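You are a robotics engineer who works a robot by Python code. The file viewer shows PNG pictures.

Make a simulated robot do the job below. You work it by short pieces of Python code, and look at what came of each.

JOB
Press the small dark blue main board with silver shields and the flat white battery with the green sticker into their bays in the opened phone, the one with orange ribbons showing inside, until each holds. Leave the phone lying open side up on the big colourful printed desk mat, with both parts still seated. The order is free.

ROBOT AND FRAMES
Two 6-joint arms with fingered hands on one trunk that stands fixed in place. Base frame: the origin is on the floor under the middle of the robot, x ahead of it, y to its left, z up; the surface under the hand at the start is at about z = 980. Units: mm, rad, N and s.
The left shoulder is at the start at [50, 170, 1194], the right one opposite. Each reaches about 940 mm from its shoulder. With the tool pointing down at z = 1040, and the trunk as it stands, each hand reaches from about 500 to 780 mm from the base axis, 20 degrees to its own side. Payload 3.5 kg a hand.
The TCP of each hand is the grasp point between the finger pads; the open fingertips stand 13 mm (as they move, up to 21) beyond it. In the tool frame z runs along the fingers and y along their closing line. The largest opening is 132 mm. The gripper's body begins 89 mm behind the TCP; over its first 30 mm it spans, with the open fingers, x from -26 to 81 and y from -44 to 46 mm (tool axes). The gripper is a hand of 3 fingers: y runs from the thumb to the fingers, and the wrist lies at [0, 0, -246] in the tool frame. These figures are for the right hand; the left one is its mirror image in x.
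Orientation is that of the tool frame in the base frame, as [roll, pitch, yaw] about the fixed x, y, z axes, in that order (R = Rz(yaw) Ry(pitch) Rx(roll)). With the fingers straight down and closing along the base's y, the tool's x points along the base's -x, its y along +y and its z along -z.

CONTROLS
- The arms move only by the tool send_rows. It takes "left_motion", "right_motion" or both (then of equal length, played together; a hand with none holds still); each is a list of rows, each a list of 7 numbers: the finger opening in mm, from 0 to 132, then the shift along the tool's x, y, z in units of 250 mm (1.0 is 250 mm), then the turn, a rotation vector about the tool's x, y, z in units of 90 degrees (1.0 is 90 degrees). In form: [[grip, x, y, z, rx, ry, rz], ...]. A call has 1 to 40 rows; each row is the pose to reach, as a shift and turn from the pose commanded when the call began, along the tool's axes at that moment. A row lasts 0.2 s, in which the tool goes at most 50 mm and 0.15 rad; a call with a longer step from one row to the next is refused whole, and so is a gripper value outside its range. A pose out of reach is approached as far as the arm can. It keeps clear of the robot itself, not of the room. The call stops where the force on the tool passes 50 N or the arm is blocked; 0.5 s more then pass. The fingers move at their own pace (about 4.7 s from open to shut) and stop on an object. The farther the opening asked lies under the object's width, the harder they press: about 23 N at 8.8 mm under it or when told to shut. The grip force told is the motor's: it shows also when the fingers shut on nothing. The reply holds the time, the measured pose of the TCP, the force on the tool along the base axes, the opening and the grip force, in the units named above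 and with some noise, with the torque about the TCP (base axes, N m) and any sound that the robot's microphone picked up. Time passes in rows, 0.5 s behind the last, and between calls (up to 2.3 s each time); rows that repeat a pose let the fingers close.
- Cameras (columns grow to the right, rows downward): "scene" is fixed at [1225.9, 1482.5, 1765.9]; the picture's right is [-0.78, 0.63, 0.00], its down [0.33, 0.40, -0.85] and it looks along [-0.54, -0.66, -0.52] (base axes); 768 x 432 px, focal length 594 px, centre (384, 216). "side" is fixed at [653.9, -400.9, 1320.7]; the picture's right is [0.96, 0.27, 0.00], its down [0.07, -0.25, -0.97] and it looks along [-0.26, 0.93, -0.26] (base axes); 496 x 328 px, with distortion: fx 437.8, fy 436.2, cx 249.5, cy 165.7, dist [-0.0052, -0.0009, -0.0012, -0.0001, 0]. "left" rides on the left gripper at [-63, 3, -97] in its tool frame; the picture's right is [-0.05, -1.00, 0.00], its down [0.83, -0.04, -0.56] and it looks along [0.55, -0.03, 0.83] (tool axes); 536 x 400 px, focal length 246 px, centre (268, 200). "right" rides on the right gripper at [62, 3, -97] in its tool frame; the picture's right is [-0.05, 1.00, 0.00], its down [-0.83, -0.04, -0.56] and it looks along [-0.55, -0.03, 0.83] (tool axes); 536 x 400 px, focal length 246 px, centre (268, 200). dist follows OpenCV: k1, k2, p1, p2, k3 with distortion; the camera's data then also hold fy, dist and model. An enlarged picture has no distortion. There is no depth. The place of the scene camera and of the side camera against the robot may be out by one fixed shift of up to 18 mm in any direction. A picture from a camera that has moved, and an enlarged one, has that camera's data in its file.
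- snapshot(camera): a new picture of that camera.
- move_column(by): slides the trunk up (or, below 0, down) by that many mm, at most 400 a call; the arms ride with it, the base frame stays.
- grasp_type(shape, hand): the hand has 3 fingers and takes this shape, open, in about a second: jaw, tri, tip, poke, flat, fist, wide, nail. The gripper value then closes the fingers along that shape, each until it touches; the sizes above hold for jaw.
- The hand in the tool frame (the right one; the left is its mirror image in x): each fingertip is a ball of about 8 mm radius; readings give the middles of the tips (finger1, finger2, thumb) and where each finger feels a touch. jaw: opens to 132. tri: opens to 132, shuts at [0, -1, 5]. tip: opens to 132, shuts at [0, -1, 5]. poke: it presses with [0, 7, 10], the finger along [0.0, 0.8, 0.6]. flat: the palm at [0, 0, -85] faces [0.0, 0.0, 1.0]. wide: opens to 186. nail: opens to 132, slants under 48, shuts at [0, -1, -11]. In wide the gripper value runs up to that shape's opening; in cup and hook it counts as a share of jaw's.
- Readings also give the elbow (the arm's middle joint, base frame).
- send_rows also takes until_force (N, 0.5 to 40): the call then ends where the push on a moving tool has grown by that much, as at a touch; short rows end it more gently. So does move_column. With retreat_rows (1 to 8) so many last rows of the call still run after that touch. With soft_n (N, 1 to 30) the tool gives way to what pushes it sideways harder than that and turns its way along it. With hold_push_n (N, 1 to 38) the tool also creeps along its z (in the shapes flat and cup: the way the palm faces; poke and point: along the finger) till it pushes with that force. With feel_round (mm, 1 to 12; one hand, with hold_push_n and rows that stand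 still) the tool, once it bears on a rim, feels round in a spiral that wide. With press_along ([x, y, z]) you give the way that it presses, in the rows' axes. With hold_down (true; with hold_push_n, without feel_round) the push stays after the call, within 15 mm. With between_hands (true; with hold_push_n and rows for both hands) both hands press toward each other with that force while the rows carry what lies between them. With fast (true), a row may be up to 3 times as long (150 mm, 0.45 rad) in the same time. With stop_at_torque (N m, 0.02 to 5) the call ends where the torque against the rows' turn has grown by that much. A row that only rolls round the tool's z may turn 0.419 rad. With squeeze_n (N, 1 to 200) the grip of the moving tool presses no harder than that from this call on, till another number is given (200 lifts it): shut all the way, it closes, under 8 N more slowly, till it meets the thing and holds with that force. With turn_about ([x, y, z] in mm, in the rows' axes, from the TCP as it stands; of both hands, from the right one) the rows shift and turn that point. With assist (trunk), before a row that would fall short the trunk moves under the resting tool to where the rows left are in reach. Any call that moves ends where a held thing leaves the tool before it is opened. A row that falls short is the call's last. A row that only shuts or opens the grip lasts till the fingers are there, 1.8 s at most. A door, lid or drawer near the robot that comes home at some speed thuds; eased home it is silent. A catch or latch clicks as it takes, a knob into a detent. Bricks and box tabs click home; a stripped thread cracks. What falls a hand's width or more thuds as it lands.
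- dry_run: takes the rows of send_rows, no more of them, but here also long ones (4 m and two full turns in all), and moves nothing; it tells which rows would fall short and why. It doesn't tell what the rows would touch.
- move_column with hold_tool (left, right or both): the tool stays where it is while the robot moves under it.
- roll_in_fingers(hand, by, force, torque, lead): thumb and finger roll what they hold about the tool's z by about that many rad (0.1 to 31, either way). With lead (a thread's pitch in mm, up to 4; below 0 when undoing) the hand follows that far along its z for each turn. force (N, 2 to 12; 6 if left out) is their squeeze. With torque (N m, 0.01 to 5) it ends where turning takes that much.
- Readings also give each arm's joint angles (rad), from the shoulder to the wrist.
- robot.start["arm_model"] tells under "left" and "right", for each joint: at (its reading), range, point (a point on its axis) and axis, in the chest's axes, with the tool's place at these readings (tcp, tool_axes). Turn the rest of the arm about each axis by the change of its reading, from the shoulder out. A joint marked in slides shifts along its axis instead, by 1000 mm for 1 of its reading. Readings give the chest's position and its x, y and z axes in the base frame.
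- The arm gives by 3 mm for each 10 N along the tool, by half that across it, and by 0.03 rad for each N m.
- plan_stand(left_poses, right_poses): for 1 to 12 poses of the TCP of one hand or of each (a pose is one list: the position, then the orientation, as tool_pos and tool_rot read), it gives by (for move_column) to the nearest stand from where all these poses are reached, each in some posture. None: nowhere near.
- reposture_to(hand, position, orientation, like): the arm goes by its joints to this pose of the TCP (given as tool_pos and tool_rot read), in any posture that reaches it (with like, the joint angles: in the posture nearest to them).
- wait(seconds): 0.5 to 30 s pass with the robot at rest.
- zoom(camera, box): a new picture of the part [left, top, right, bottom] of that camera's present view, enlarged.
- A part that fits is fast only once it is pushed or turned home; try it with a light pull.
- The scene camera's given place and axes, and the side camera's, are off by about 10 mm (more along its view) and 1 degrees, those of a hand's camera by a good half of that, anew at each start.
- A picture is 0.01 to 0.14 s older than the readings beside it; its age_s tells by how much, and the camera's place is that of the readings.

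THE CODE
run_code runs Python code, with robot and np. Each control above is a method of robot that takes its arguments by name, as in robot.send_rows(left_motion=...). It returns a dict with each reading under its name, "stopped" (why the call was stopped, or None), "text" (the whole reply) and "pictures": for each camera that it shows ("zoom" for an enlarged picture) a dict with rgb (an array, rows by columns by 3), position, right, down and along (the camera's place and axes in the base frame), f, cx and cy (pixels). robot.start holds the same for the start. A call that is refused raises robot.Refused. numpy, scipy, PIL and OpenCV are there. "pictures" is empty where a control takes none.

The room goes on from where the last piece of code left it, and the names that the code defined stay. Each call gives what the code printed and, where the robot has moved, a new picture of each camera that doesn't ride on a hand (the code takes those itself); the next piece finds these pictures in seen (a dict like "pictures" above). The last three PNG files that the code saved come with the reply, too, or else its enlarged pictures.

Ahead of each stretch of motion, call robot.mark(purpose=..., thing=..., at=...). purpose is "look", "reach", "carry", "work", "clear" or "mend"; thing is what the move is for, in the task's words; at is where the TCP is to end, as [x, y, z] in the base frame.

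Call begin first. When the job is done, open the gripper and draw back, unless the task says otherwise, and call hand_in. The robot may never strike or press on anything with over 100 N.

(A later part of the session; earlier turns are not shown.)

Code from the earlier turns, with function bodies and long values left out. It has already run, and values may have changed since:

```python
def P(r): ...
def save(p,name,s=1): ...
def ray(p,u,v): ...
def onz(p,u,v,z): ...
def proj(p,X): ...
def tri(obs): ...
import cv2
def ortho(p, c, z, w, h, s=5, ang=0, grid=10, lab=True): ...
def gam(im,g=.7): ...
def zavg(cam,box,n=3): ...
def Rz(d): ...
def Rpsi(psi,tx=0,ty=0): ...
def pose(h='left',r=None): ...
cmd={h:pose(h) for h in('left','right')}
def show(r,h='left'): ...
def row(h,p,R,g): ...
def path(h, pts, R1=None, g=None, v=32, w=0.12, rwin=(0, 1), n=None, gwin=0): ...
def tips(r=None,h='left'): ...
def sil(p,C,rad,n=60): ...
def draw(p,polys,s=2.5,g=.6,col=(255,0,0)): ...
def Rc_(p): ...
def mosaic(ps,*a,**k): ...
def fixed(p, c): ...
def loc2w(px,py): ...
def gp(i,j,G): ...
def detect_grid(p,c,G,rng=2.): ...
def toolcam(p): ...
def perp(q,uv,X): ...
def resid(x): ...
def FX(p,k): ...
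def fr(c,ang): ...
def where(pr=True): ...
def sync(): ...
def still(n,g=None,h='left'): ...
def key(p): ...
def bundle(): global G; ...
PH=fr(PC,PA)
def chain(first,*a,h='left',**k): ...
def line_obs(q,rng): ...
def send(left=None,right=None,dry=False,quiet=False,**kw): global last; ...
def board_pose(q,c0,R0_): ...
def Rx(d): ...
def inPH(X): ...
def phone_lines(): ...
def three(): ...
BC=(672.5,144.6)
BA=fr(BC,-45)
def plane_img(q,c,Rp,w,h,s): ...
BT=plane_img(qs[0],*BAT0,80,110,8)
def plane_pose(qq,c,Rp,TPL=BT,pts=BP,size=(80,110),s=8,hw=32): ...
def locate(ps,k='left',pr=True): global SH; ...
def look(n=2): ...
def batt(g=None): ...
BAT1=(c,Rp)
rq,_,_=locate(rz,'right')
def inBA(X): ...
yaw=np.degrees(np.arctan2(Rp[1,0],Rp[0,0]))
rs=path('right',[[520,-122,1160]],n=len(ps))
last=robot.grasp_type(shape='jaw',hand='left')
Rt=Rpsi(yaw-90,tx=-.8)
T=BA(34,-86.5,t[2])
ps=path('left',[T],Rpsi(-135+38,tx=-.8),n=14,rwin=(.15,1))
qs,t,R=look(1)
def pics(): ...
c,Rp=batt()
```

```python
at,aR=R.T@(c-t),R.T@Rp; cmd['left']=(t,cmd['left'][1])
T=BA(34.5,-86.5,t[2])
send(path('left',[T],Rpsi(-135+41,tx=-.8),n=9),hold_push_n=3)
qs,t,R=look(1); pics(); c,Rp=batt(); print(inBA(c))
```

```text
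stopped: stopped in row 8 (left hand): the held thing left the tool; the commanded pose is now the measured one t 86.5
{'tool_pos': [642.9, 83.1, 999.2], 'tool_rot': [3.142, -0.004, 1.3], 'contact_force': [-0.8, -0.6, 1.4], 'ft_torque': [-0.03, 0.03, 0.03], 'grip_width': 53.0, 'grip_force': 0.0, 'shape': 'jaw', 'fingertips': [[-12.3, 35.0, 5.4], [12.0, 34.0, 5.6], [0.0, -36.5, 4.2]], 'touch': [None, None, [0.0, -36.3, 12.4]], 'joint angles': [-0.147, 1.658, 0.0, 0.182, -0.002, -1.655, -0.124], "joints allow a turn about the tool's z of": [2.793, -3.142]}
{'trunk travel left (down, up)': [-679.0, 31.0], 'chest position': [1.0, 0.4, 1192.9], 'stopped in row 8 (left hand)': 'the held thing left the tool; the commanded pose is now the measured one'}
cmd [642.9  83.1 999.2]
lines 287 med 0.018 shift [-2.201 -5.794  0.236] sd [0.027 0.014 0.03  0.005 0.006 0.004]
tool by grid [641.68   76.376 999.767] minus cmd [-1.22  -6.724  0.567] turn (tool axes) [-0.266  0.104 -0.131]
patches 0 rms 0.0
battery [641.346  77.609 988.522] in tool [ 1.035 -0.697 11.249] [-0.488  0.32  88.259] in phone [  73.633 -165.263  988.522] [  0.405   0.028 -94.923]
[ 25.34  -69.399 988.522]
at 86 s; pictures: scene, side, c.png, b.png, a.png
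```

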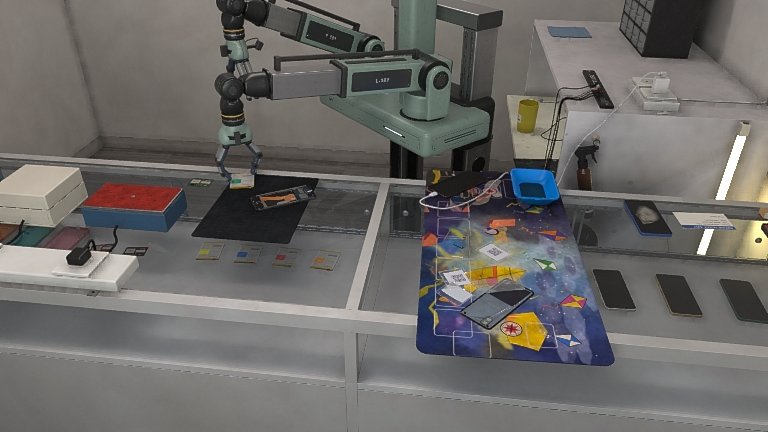

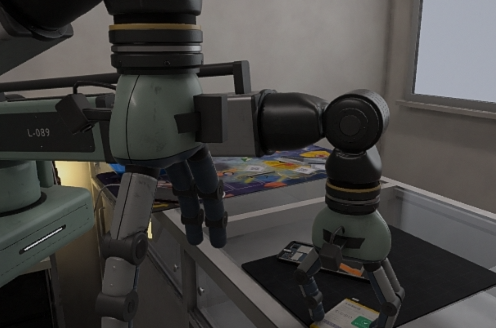

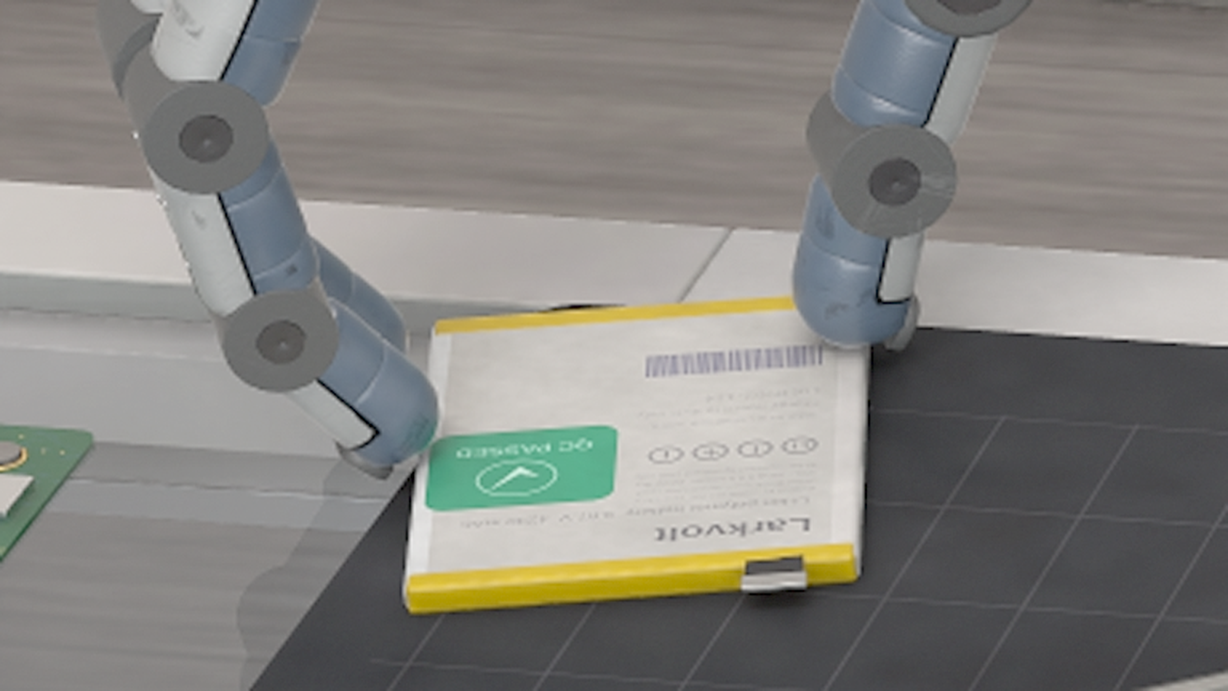

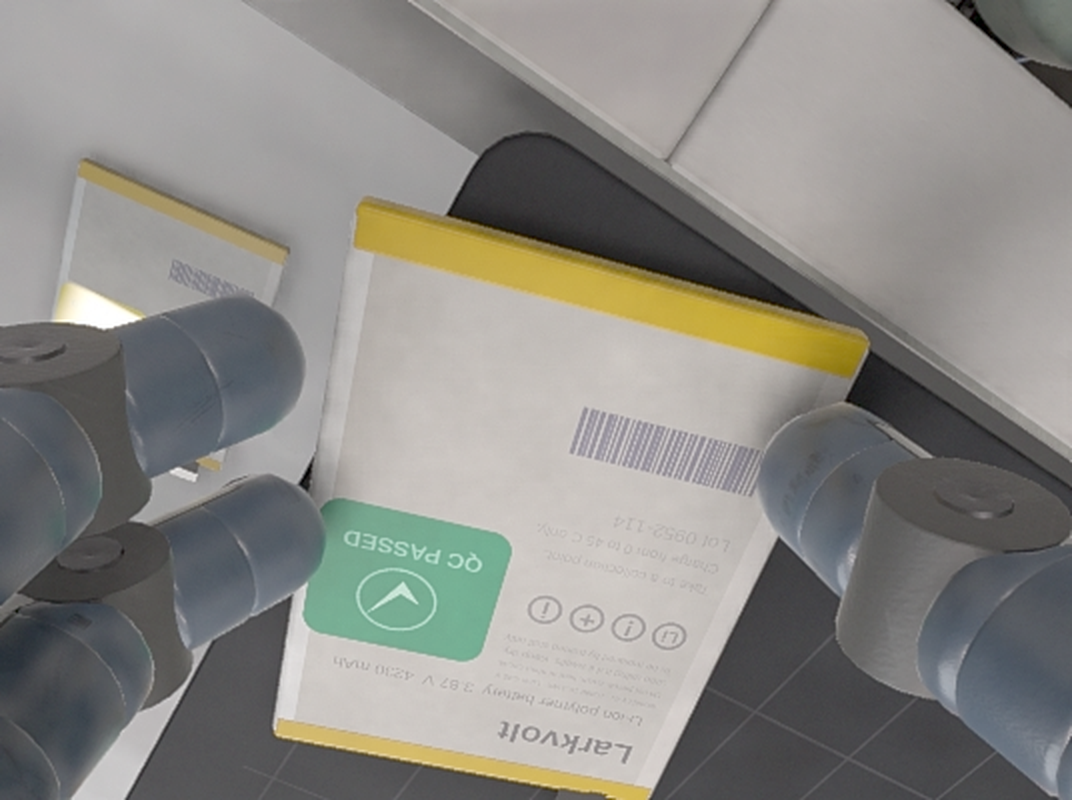

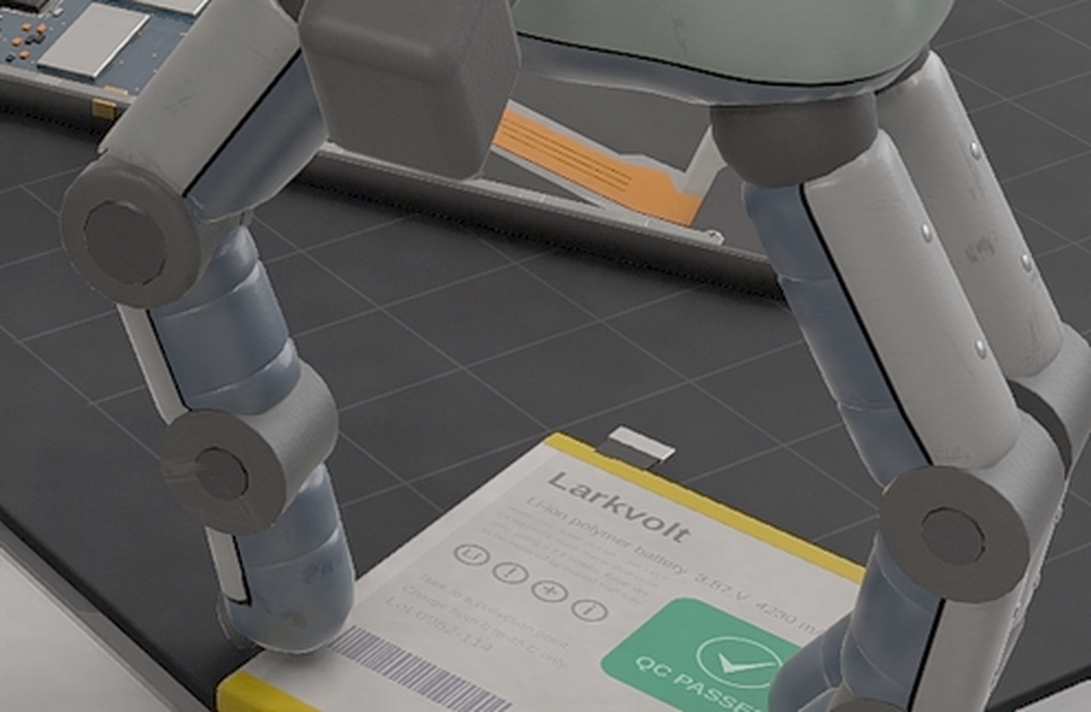

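```python
def find_batt(q,z=987.):
    I=plane_img(q,np.r_[t[:2],z],np.eye(3),180,180,2)[...,0].astype(np.float32); T_=cv2.resize(BT,None,fx=.25,fy=.25,interpolation=cv2.INTER_AREA)[30:190,20:140,0].astype(np.float32)
    best=(-1,)
    for a in np.arange(-50,90,1.):
        I=plane_img(q,np.r_[t[:2],z],Rz(a),140,170,2)[...,0].astype(np.float32)
        m=cv2.matchTemplate(I,T_,cv2.TM_CCOEFF_NORMED); i,j=np.unravel_index(m.argmax(),m.shape)
        if m[i,j]>best[0]: best=(m[i,j],np.r_[t[:2],z]+Rz(a)@[(j+60-140)/2,(170-i-80)/2,0],Rz(a))
    print(best[0]); return best[1:]
c,Rp=batt(find_batt(qs[0])); yaw=np.degrees(np.arctan2(Rp[1,0],Rp[0,0])); print(inBA(c),yaw+45,Rp.T@(t-c))
AOUT=np.array([(-32.1,-42.65,0),(32.1,-42.65,0),(32.1,42.65,0),(-32.1,42.65,0),(-32.1,-42.65,0)])
MAT=np.array([BA(49.3,-20,982.6),BA(49.3,-101,982.6),BA(-30,-101,982.6)])
save(draw(qs[0],[proj(qs[0],c+AOUT@Rp.T),proj(qs[0],MAT)],2),'a.png')
```

```text
0.8235052
patches 19 rms 0.06
battery [646.951  95.507 987.059] in tool [19.77  -0.047 12.823] [-0.471 -0.116 77.28 ] in phone [  75.329 -146.584  987.059] [   0.003    0.045 -105.905]
[ 16.648 -52.78  987.059] 16.895481866037468 [  4.357 -19.365  12.7  ]
at 86 s; pictures: a.png
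```

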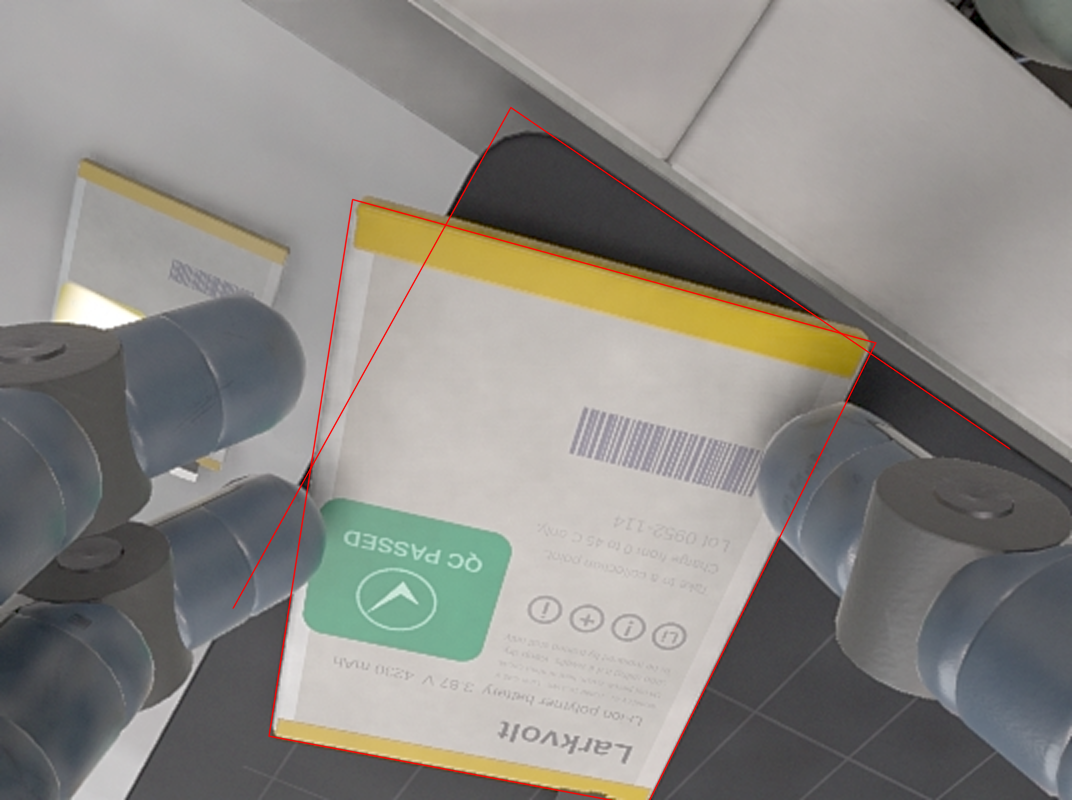

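```python
BAT1=(c,Rp); cmd['left']=(t,R); SH=np.array([-1.5,-5.5,0])
Rt=Rpsi(yaw-90,tx=.3); T=c+Rp@[.7,-10,0]; T[2]=998.5
E=T+Rp@[0,-37,0]
robot.mark(purpose='mend',thing='battery',at=[float(E[0]),float(E[1]),996.])
ps=chain([(t+[0,0,1.5],R,67)],[np.r_[T[:2],1002],T],Rt,n=5)
ps+=[(np.r_[T[:2],z],Rt,67) for z in(996.3,994.6)]+[(np.r_[T[:2],994.6],Rt,g) for g in(67,48)]
send(ps,squeeze_n=4.5)
qs,t,R=look(1); c,Rp=batt(BAT1); print(inBA(c)); pics()
```

```text
stopped: None t 89.5
{'tool_pos': [644.7, 92.8, 996.1], 'tool_rot': [-3.132, 0.006, 1.078], 'contact_force': [0.0, -0.2, 4.1], 'mean force': [-0.31, -0.04, 3.83], 'ft_torque': [0.09, 0.14, -0.03], 'grip_width': 57.2, 'grip_force': 4.4, 'shape': 'jaw', 'fingertips': [[-12.0, 34.3, 4.1], [12.2, 35.0, 4.7], [-0.2, -39.9, 4.6]], 'touch': [[-11.1, 28.2, 7.3], [13.3, 33.6, 12.9], [0.7, -40.0, 11.8]], 'joint angles': [-0.127, 1.651, 0.0, 0.183, 0.0, -1.66, -0.365], "joints allow a turn about the tool's z of": [2.618, -3.316]}
{'trunk travel left (down, up)': [-679.0, 31.0], 'chest position': [0.6, 0.4, 1193.0]}
cmd [642.858  86.357 994.6  ]
lines 275 med 0.02 shift [-1.738 -5.203  0.037] sd [0.025 0.015 0.034 0.005 0.006 0.005]
tool by grid [643.669  87.639 995.938] minus cmd [0.811 1.282 1.338] turn (tool axes) [0.093 0.008 0.154]
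patches 21 rms 0.08
battery [645.296  96.599 986.983] in tool [ 8.662 -2.748  8.975] [ 0.322 -0.291 89.48 ] in phone [  73.481 -145.867  986.983] [   0.02    -0.021 -106.578]
[ 14.705 -53.178 986.983]
at 90 s; pictures: scene, side, c.png, b.png, a.png
```

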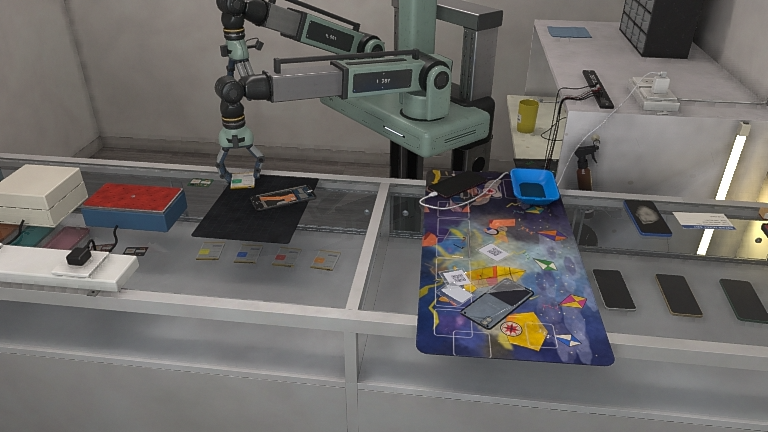

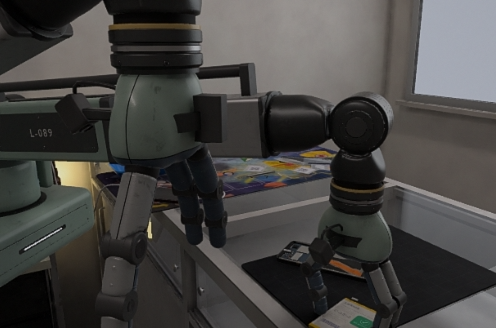

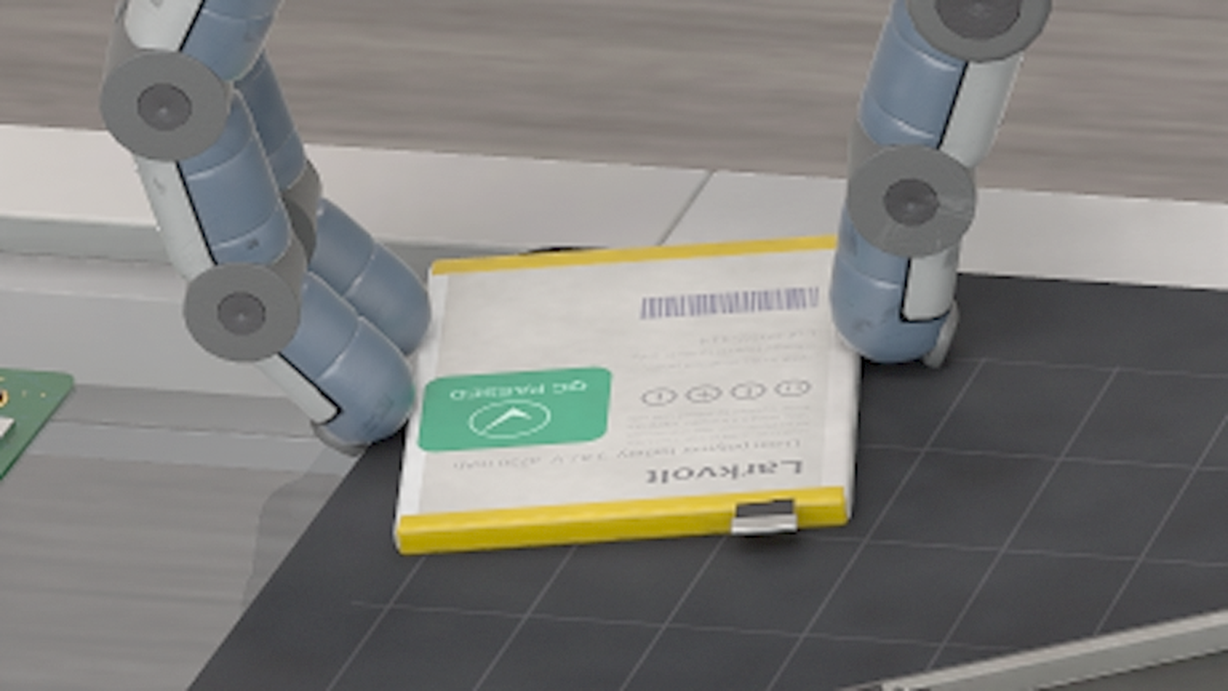

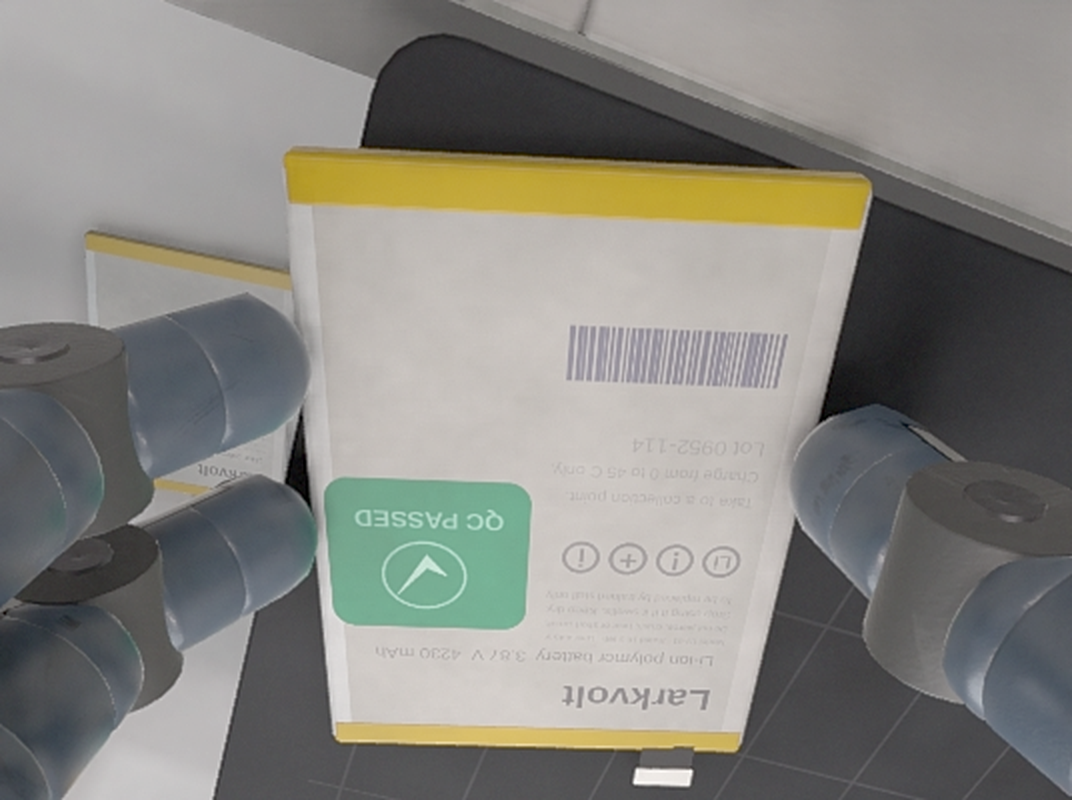

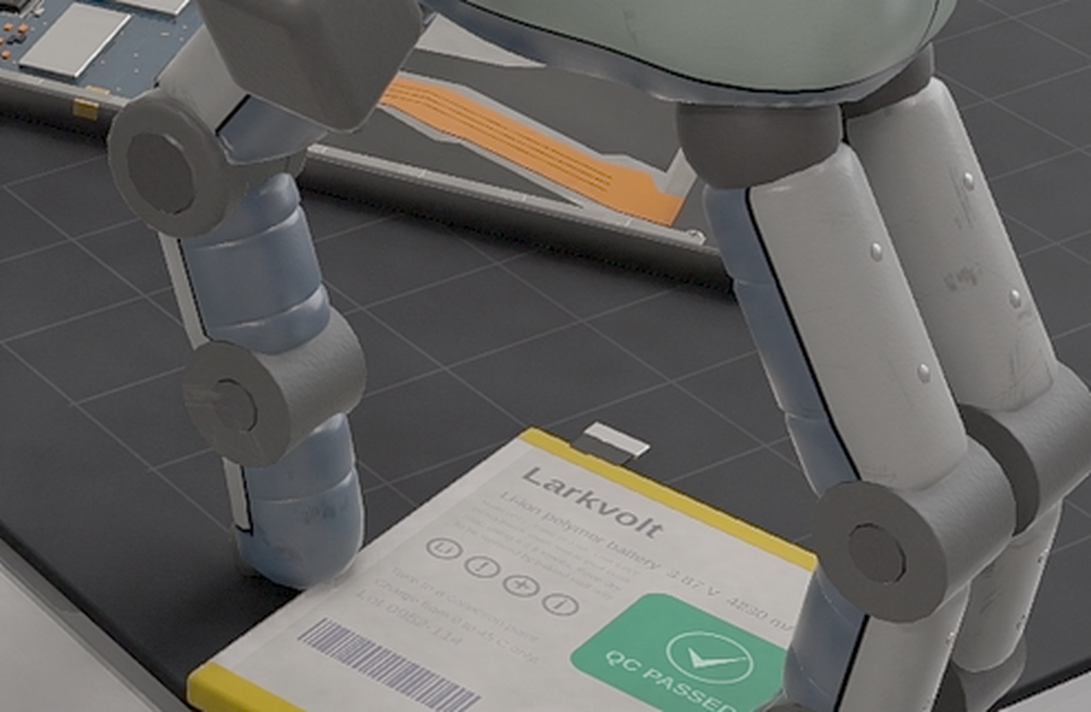

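```python
at,aR=R.T@(c-t),R.T@Rp
d=Rz(-45)@np.array([15,-35.5,0])
send(path('left',[cmd['left'][0]+d],n=8))
qs,t,R=look(1); pics(); c,Rp=batt(find_batt(qs[0])); yaw=np.degrees(np.arctan2(Rp[1,0],Rp[0,0])); print(inBA(c),yaw+45,Rp.T@(t-c))
print([inBA(t+R@np.array(f)) for f in last['left_fingertips']])
```

```text
stopped: None t 91.6
{'tool_pos': [630.2, 59.1, 995.3], 'tool_rot': [-3.132, 0.004, 1.077], 'contact_force': [1.1, 2.9, 4.1], 'ft_torque': [0.03, 0.03, -0.05], 'grip_width': 56.5, 'grip_force': 4.5, 'shape': 'jaw', 'fingertips': [[-12.0, 34.3, 4.1], [12.2, 35.0, 4.7], [-0.4, -39.3, 4.3]], 'touch': [[-10.5, 29.7, 8.4], [12.0, 28.6, 7.0], [-0.1, -34.0, 9.3]], 'joint angles': [-0.188, 1.653, 0.0, 0.175, -0.002, -1.662, -0.304], "joints allow a turn about the tool's z of": [2.618, -3.316]}
{'trunk travel left (down, up)': [-679.0, 31.0], 'chest position': [0.7, 0.7, 1193.0]}
cmd [628.362  50.648 994.6  ]
lines 278 med 0.02 shift [ 0.117 -5.272 -0.839] sd [0.027 0.016 0.036 0.005 0.006 0.005]
tool by grid [628.957  53.028 995.865] minus cmd [0.595 2.38  1.265] turn (tool axes) [0.142 0.1   0.177]
0.9087104
patches 21 rms 0.12
battery [631.412  62.575 987.006] in tool [ 9.555 -2.293  8.894] [ 0.496 -0.274 88.648] in phone [  67.1   -182.057  987.006] [   0.12    -0.253 -107.434]
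[ 28.947 -87.054 987.006] 15.365580364761879 [ 2.593 -9.475  8.896]
[array([ 70.23 , -97.169, 991.48 ]), array([ 63.934, -73.791, 990.916]), array([  -3.595, -107.232,  991.868])]
at 92 s; pictures: scene, side, c.png, b.png, a.png
```

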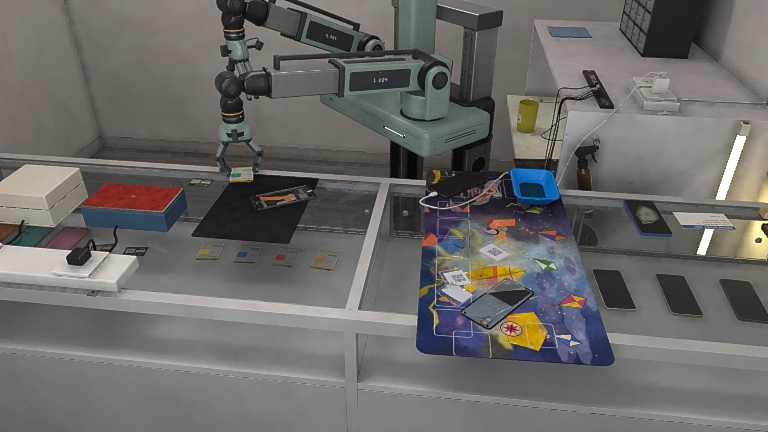

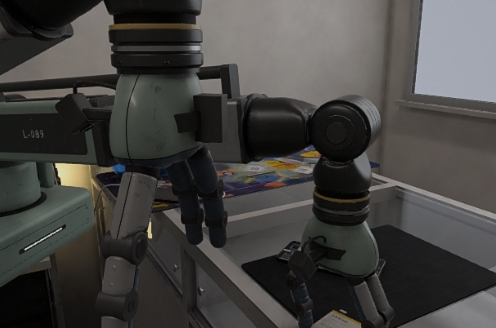

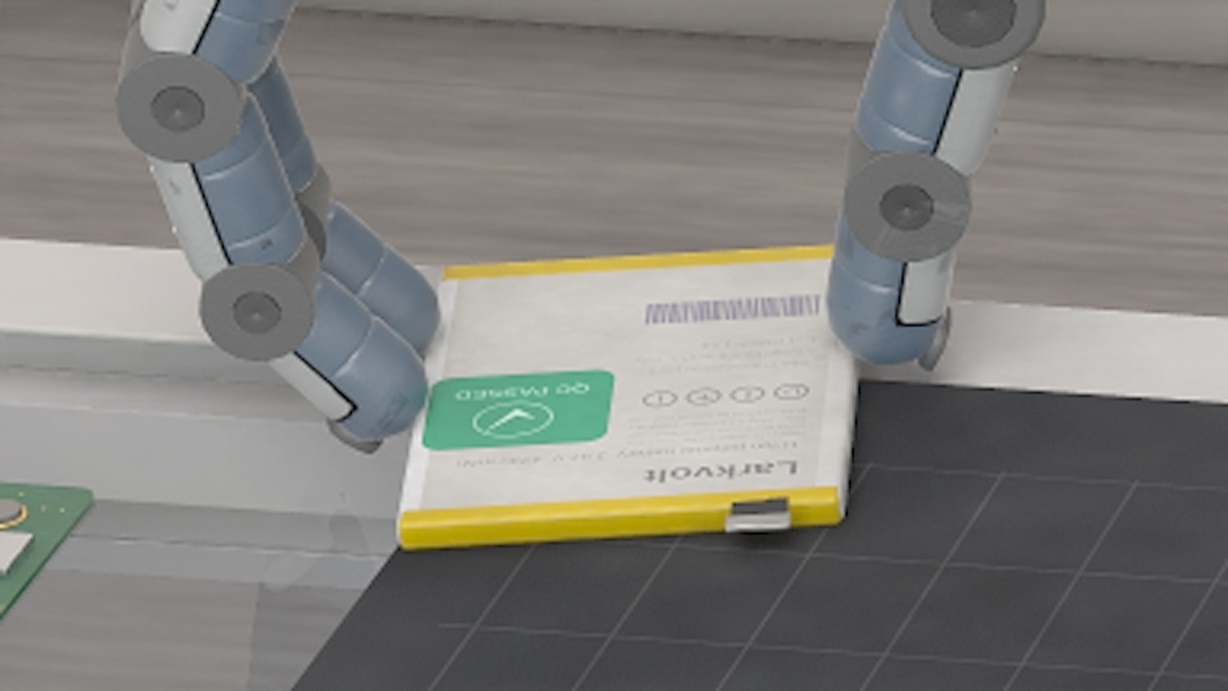

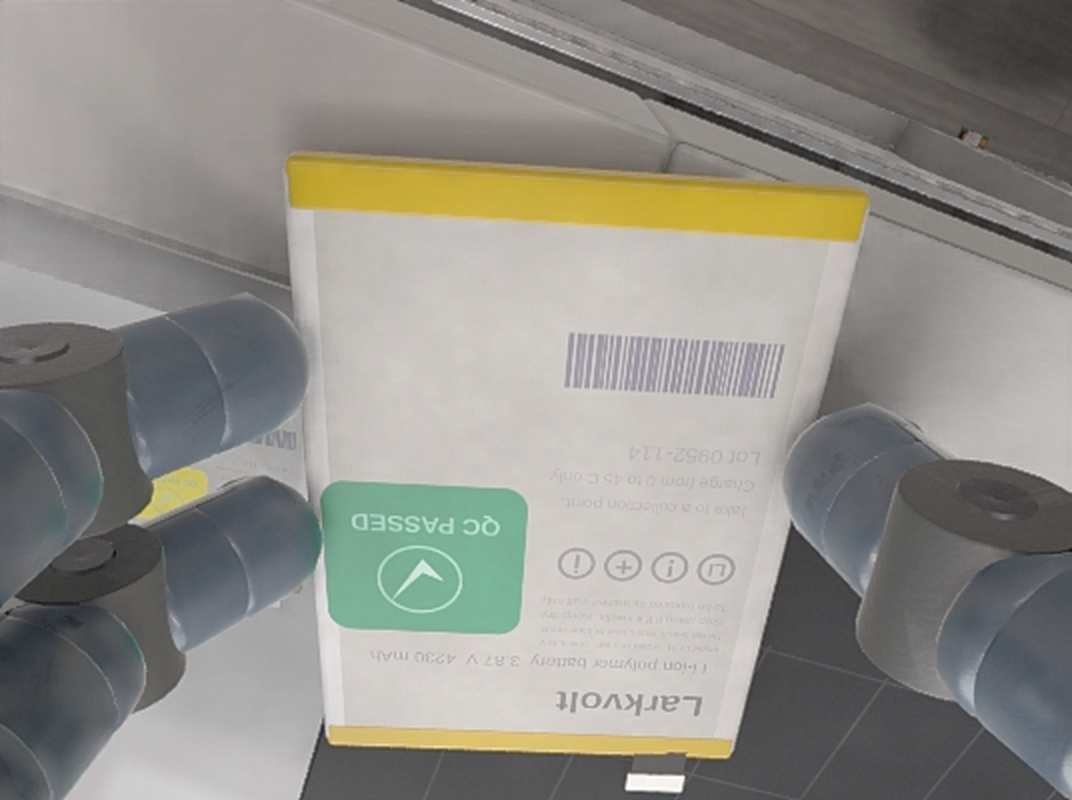

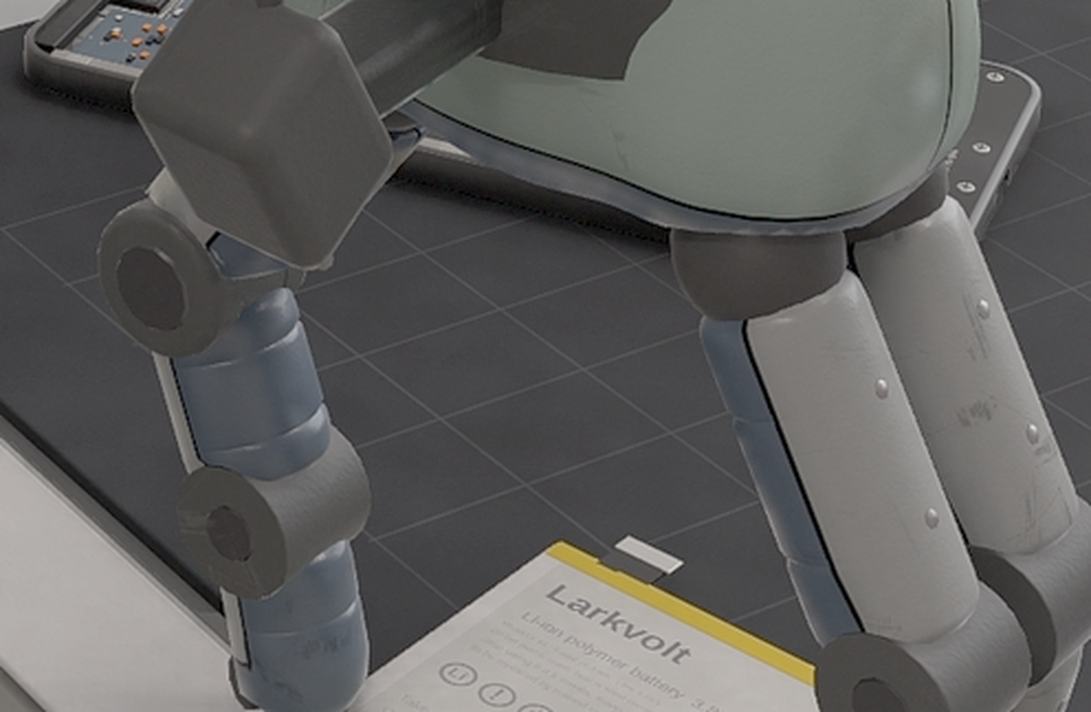

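```python
BAT1=(c,Rp)
Rt=Rpsi(yaw-90,tx=-.5); T=c+Rp@[.7,-10,0]; T[2]=994.3
p0,R_=cmd['left']
robot.mark(purpose='reach',thing='battery',at=[float(v) for v in T])
M=(p0+T)/2; M[2]=995.3
send([(np.r_[(p0[:2]+t[:2])/2,995.6],R_,66),(M,Rt,66),(T,Rt,66)],quiet=True)
send(still(4),hold_push_n=3)
qs,t,R=look(1); c,Rp=batt(BAT1); print([inBA(t+R@np.array(f)) for f in last['left_fingertips']]); pics()
```

```text
stopped: None t 93.8
{'tool_pos': [628.0, 59.6, 995.0], 'tool_rot': [3.132, 0.004, 1.051], 'contact_force': [-0.5, -0.2, 3.6], 'mean force': [-0.22, -0.31, 2.72], 'ft_torque': [0.01, -0.02, -0.02], 'grip_width': 64.2, 'grip_force': 0.0, 'shape': 'jaw', 'fingertips': [[-12.7, 38.3, 4.4], [12.5, 38.6, 4.0], [-0.4, -41.6, 4.7]], 'touch': [None, [12.9, 39.4, 14.2], [2.6, -46.4, 12.7]], 'joint angles': [-0.185, 1.649, 0.0, 0.168, 0.007, -1.642, -0.335], "joints allow a turn about the tool's z of": [2.618, -3.316]}
{'trunk travel left (down, up)': [-679.0, 31.0], 'chest position': [0.7, 0.4, 1193.0]}
cmd [628.   59.6 995. ]
lines 256 med 0.017 shift [-1.766 -5.433  1.461] sd [0.029 0.015 0.035 0.005 0.007 0.005]
tool by grid [626.429  53.516 993.934] minus cmd [-1.571 -6.084 -1.066] turn (tool axes) [-0.129 -0.057  0.168]
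patches 21 rms 0.05
battery [631.53   62.723 986.953] in tool [10.531 -0.227  6.969] [-0.462  0.584 90.001] in phone [  67.184 -181.887  986.953] [   0.051    0.005 -107.601]
[array([ 72.165, -99.191, 989.967]), array([ 65.844, -74.794, 990.346]), array([  -8.157, -108.265,  988.779])]
at 94 s; pictures: scene, side, c.png, b.png, a.png
```

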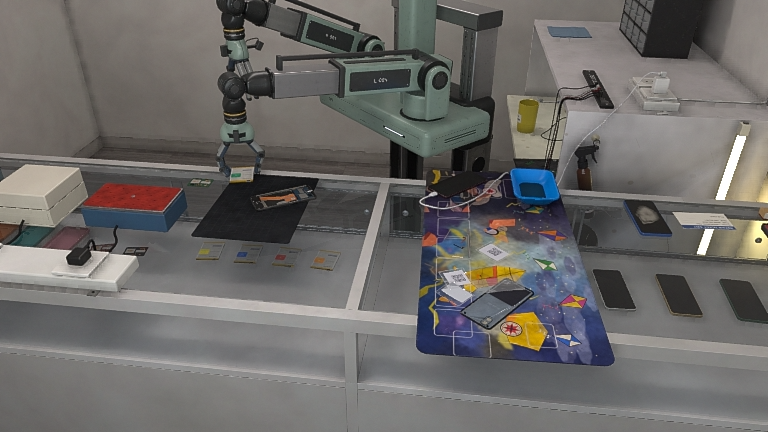

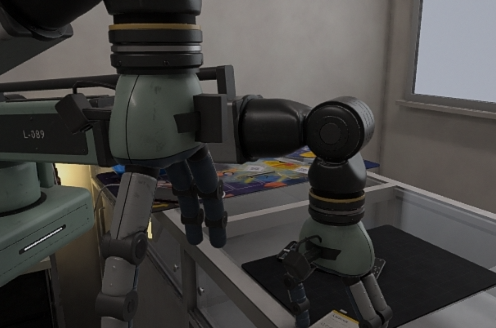

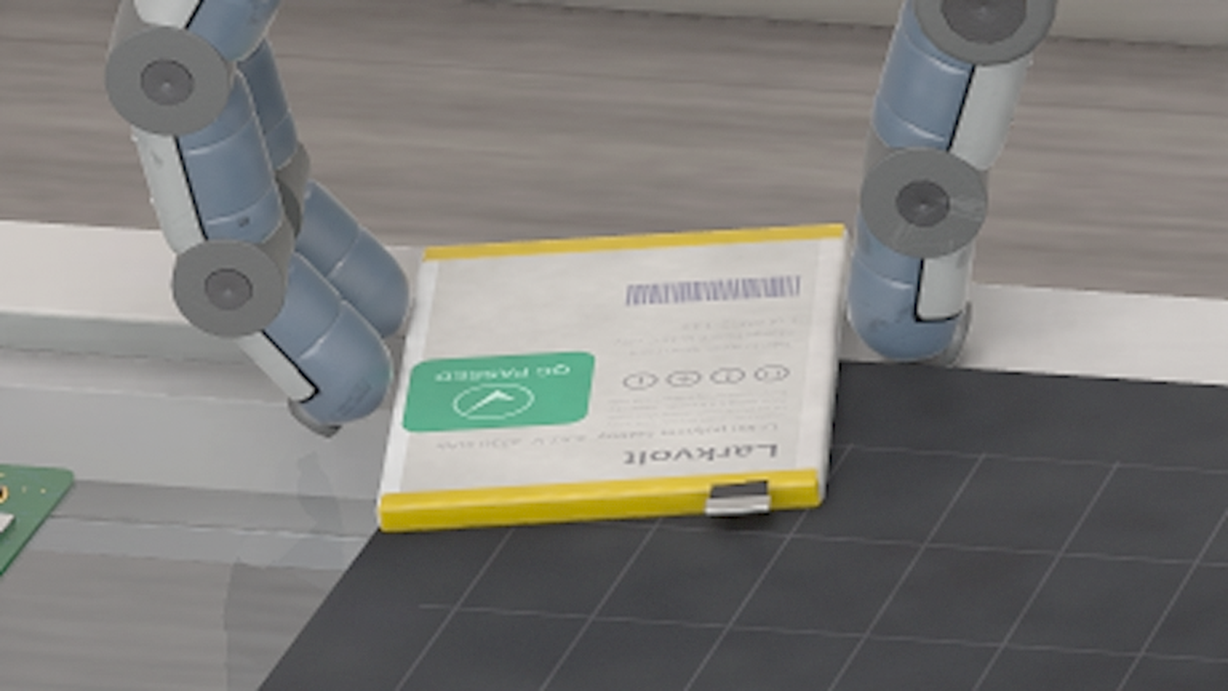

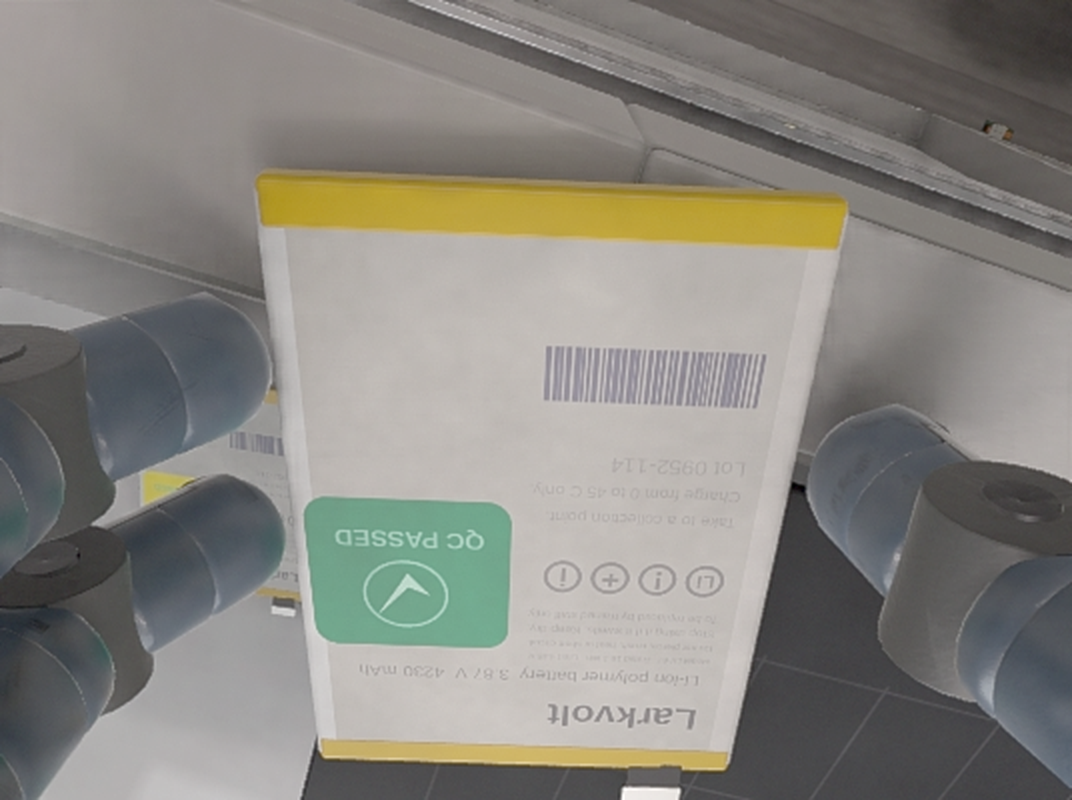

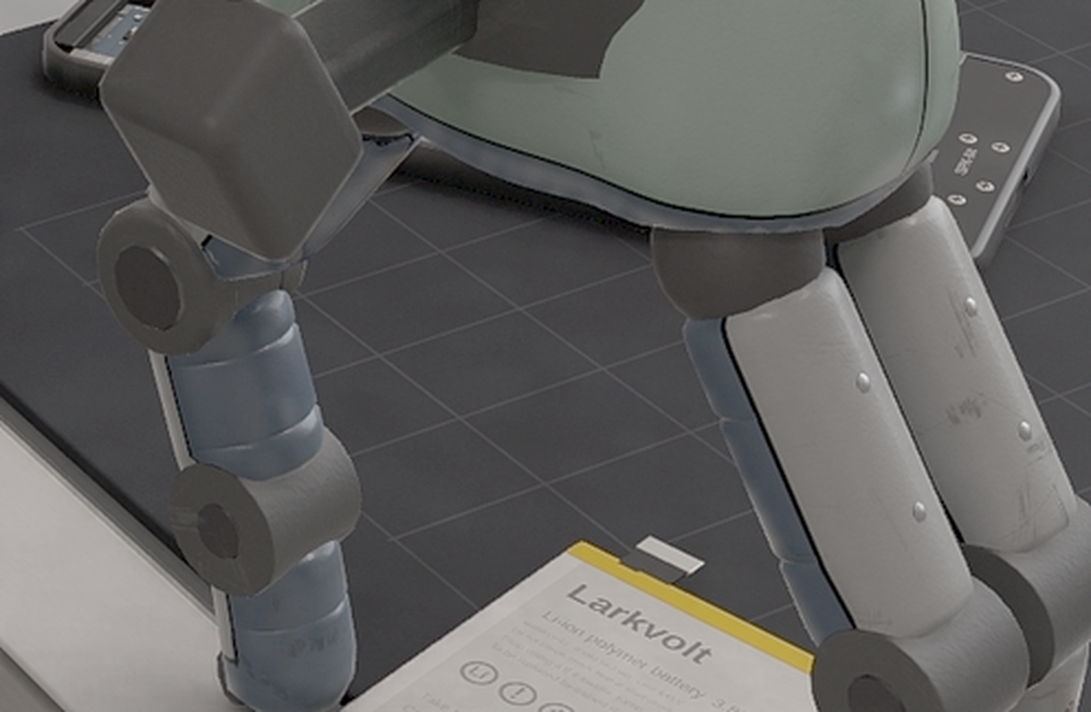

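```python
at,aR=R.T@(c-t),R.T@Rp
cmd['left']=(t-[0,0,1.4],cmd['left'][1]); p0,R_=cmd['left']
robot.mark(purpose='carry',thing='battery',at=[float(v) for v in PH(26,0.5,1002)])
send(still(2,46)+[(p0+[0,0,d],R_,46) for d in(1,3,6,10,14,17)],squeeze_n=9)
qs,t,R=look(1); pics(); c,Rp=batt()
```

```text
stopped: stopped in row 8 (left hand): the held thing left the tool; the commanded pose is now the measured one t 96.2
{'tool_pos': [628.7, 59.9, 1008.6], 'tool_rot': [3.132, 0.005, 1.051], 'contact_force': [0.2, 1.1, -0.3], 'ft_torque': [0.01, 0.0, -0.04], 'grip_width': 44.2, 'grip_force': 0.2, 'shape': 'jaw', 'fingertips': [[-11.8, 31.2, 5.9], [12.3, 29.8, 4.9], [0.0, -32.3, 4.3]], 'joint angles': [-0.185, 1.674, 0.0, 0.169, 0.007, -1.669, -0.335], "joints allow a turn about the tool's z of": [2.618, -3.316]}
{'trunk travel left (down, up)': [-679.0, 31.0], 'chest position': [0.9, 0.4, 1193.0], 'stopped in row 8 (left hand)': 'the held thing left the tool; the commanded pose is now the measured one'}
cmd [ 628.7   59.9 1008.6]
lines 309 med 0.024 shift [-2.101 -6.658  0.888] sd [0.026 0.015 0.037 0.005 0.006 0.004]
tool by grid [ 626.872   53.497 1008.432] minus cmd [-1.828 -6.403 -0.168] turn (tool axes) [-0.03   0.198  0.014]
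patches 0 rms 0.0
battery [ 631.964   62.704 1001.445] in tool [10.531 -0.227  6.969] [-0.462  0.584 90.001] in phone [  67.613 -181.814 1001.445] [   0.074    0.069 -107.591]
at 96 s; pictures: scene, side, c.png, b.png, a.png
```

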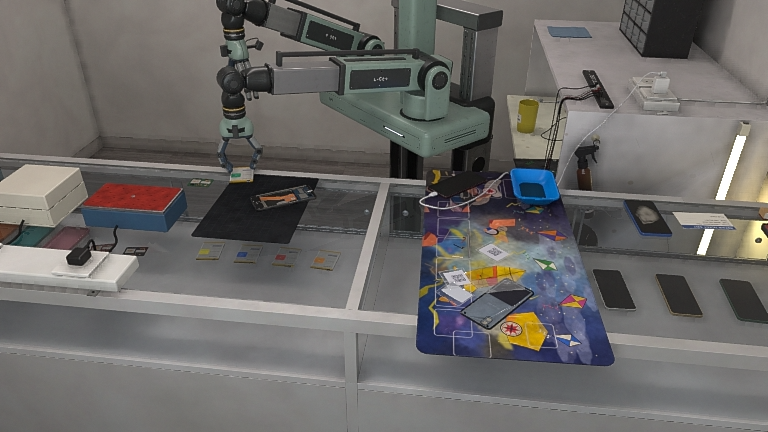

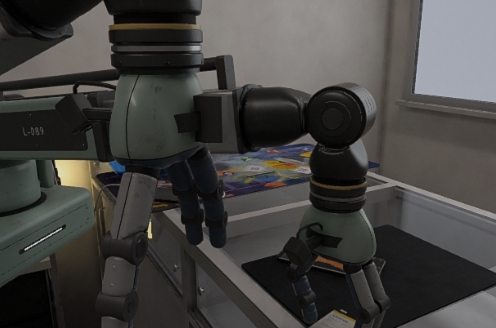

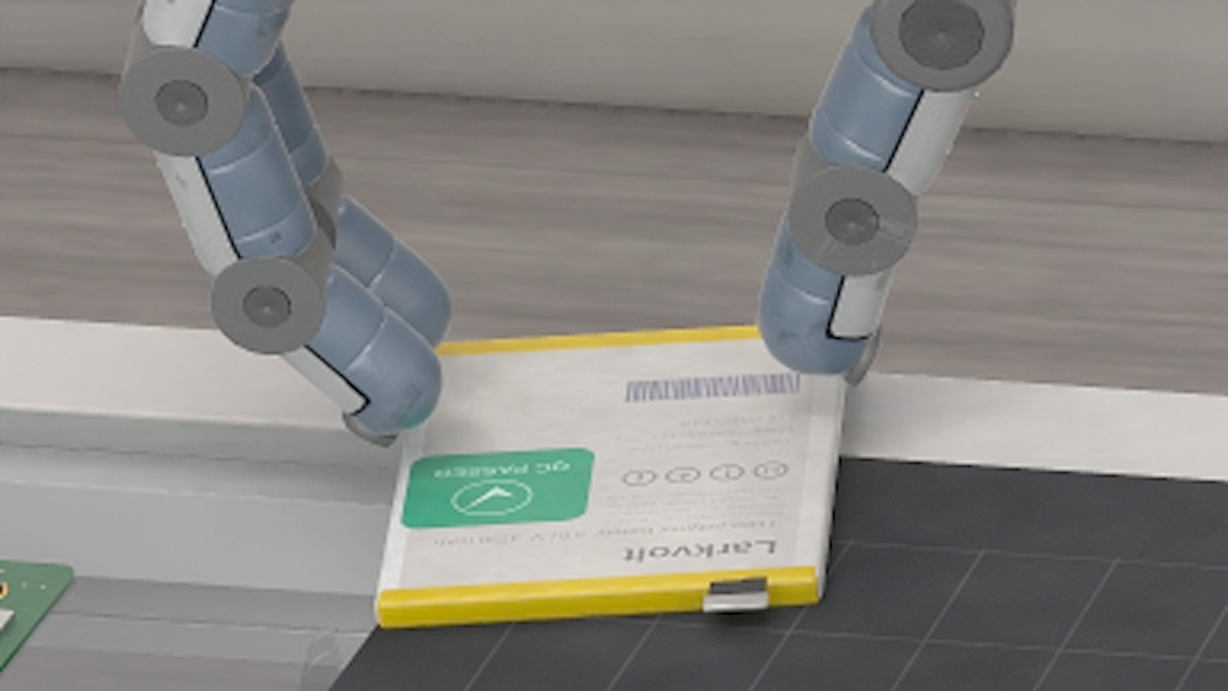

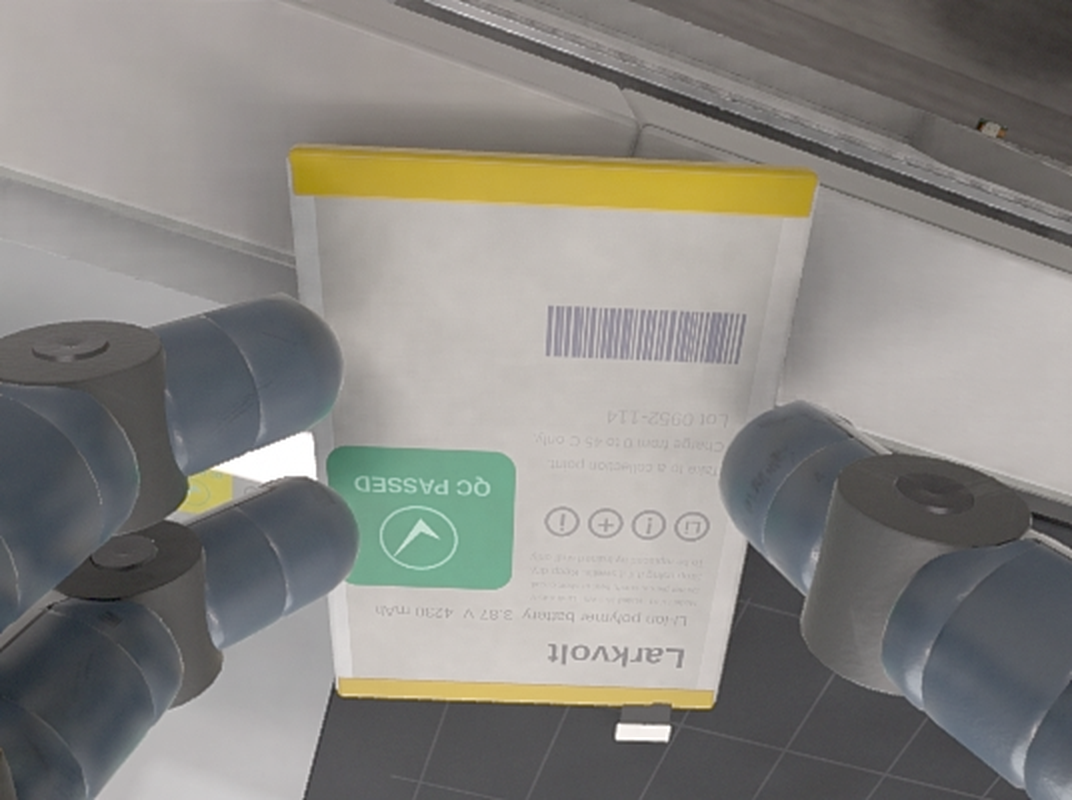

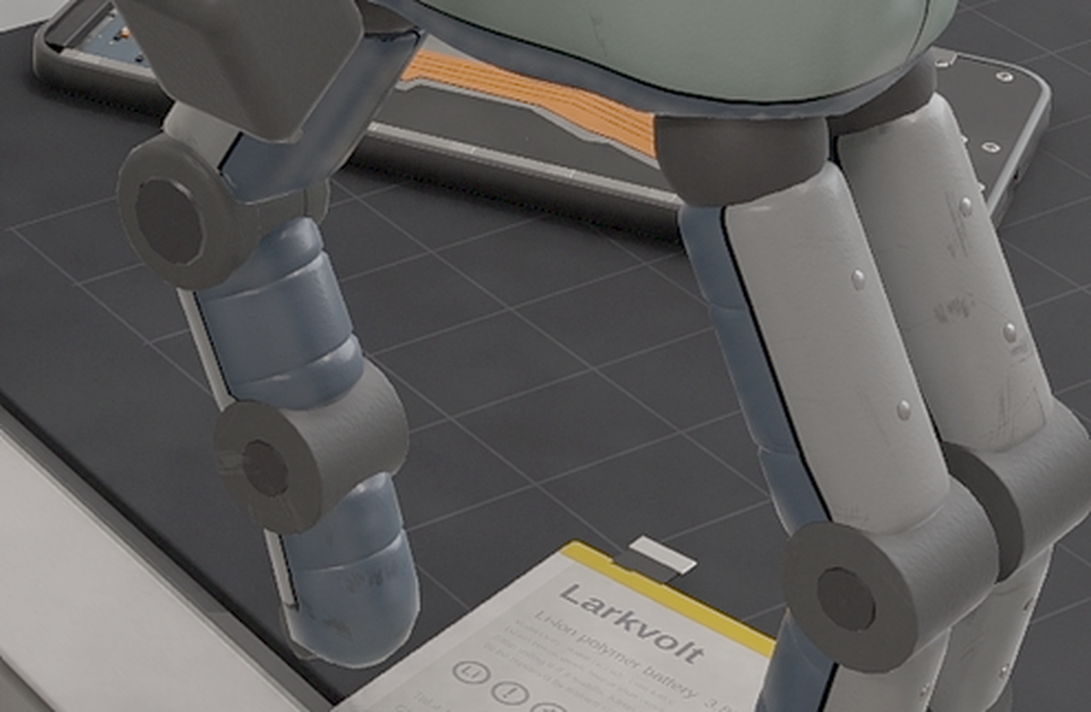

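```python
c,Rp=batt(BAT1); BAT1=(c,Rp); yaw=np.degrees(np.arctan2(Rp[1,0],Rp[0,0])); print(inBA(c),yaw+45)
A=mosaic([qs[0],qs[2],qs[1]],BA(25,-115,0),980.2,140,80,8,ang=-45)
for y in(-135,-101):
    v=int(round(320-(y+115)*8)); cv2.line(A,(0,v),(1120,v),(255,0,0),1)
B=ortho(rq[1],BA(25,-115,0),980.2,140,80,8,ang=-45,grid=10)
save(gam(np.vstack([A,B]),.8),'a.png')
e3=zavg('scene',[205,155,285,200],3)
save(gam(ortho(FX(e3,'scene'),BA(25,-115,0),980.2,140,80,8,ang=-45,grid=10),.8),'b.png')
save(gam(P(robot.snapshot(camera='left'))['rgb'],.7),'c.png',2)
```

```text
patches 18 rms 0.07
battery [631.636  62.787 987.076] in tool [10.462 -0.698 21.334] [-0.443  0.487 89.819] in phone [  67.275 -181.802  987.076] [  -0.029    0.064 -107.774]
[ 28.956 -86.746 987.076] 15.026094577425742
at 96 s; pictures: a.png, b.png, c.png
```

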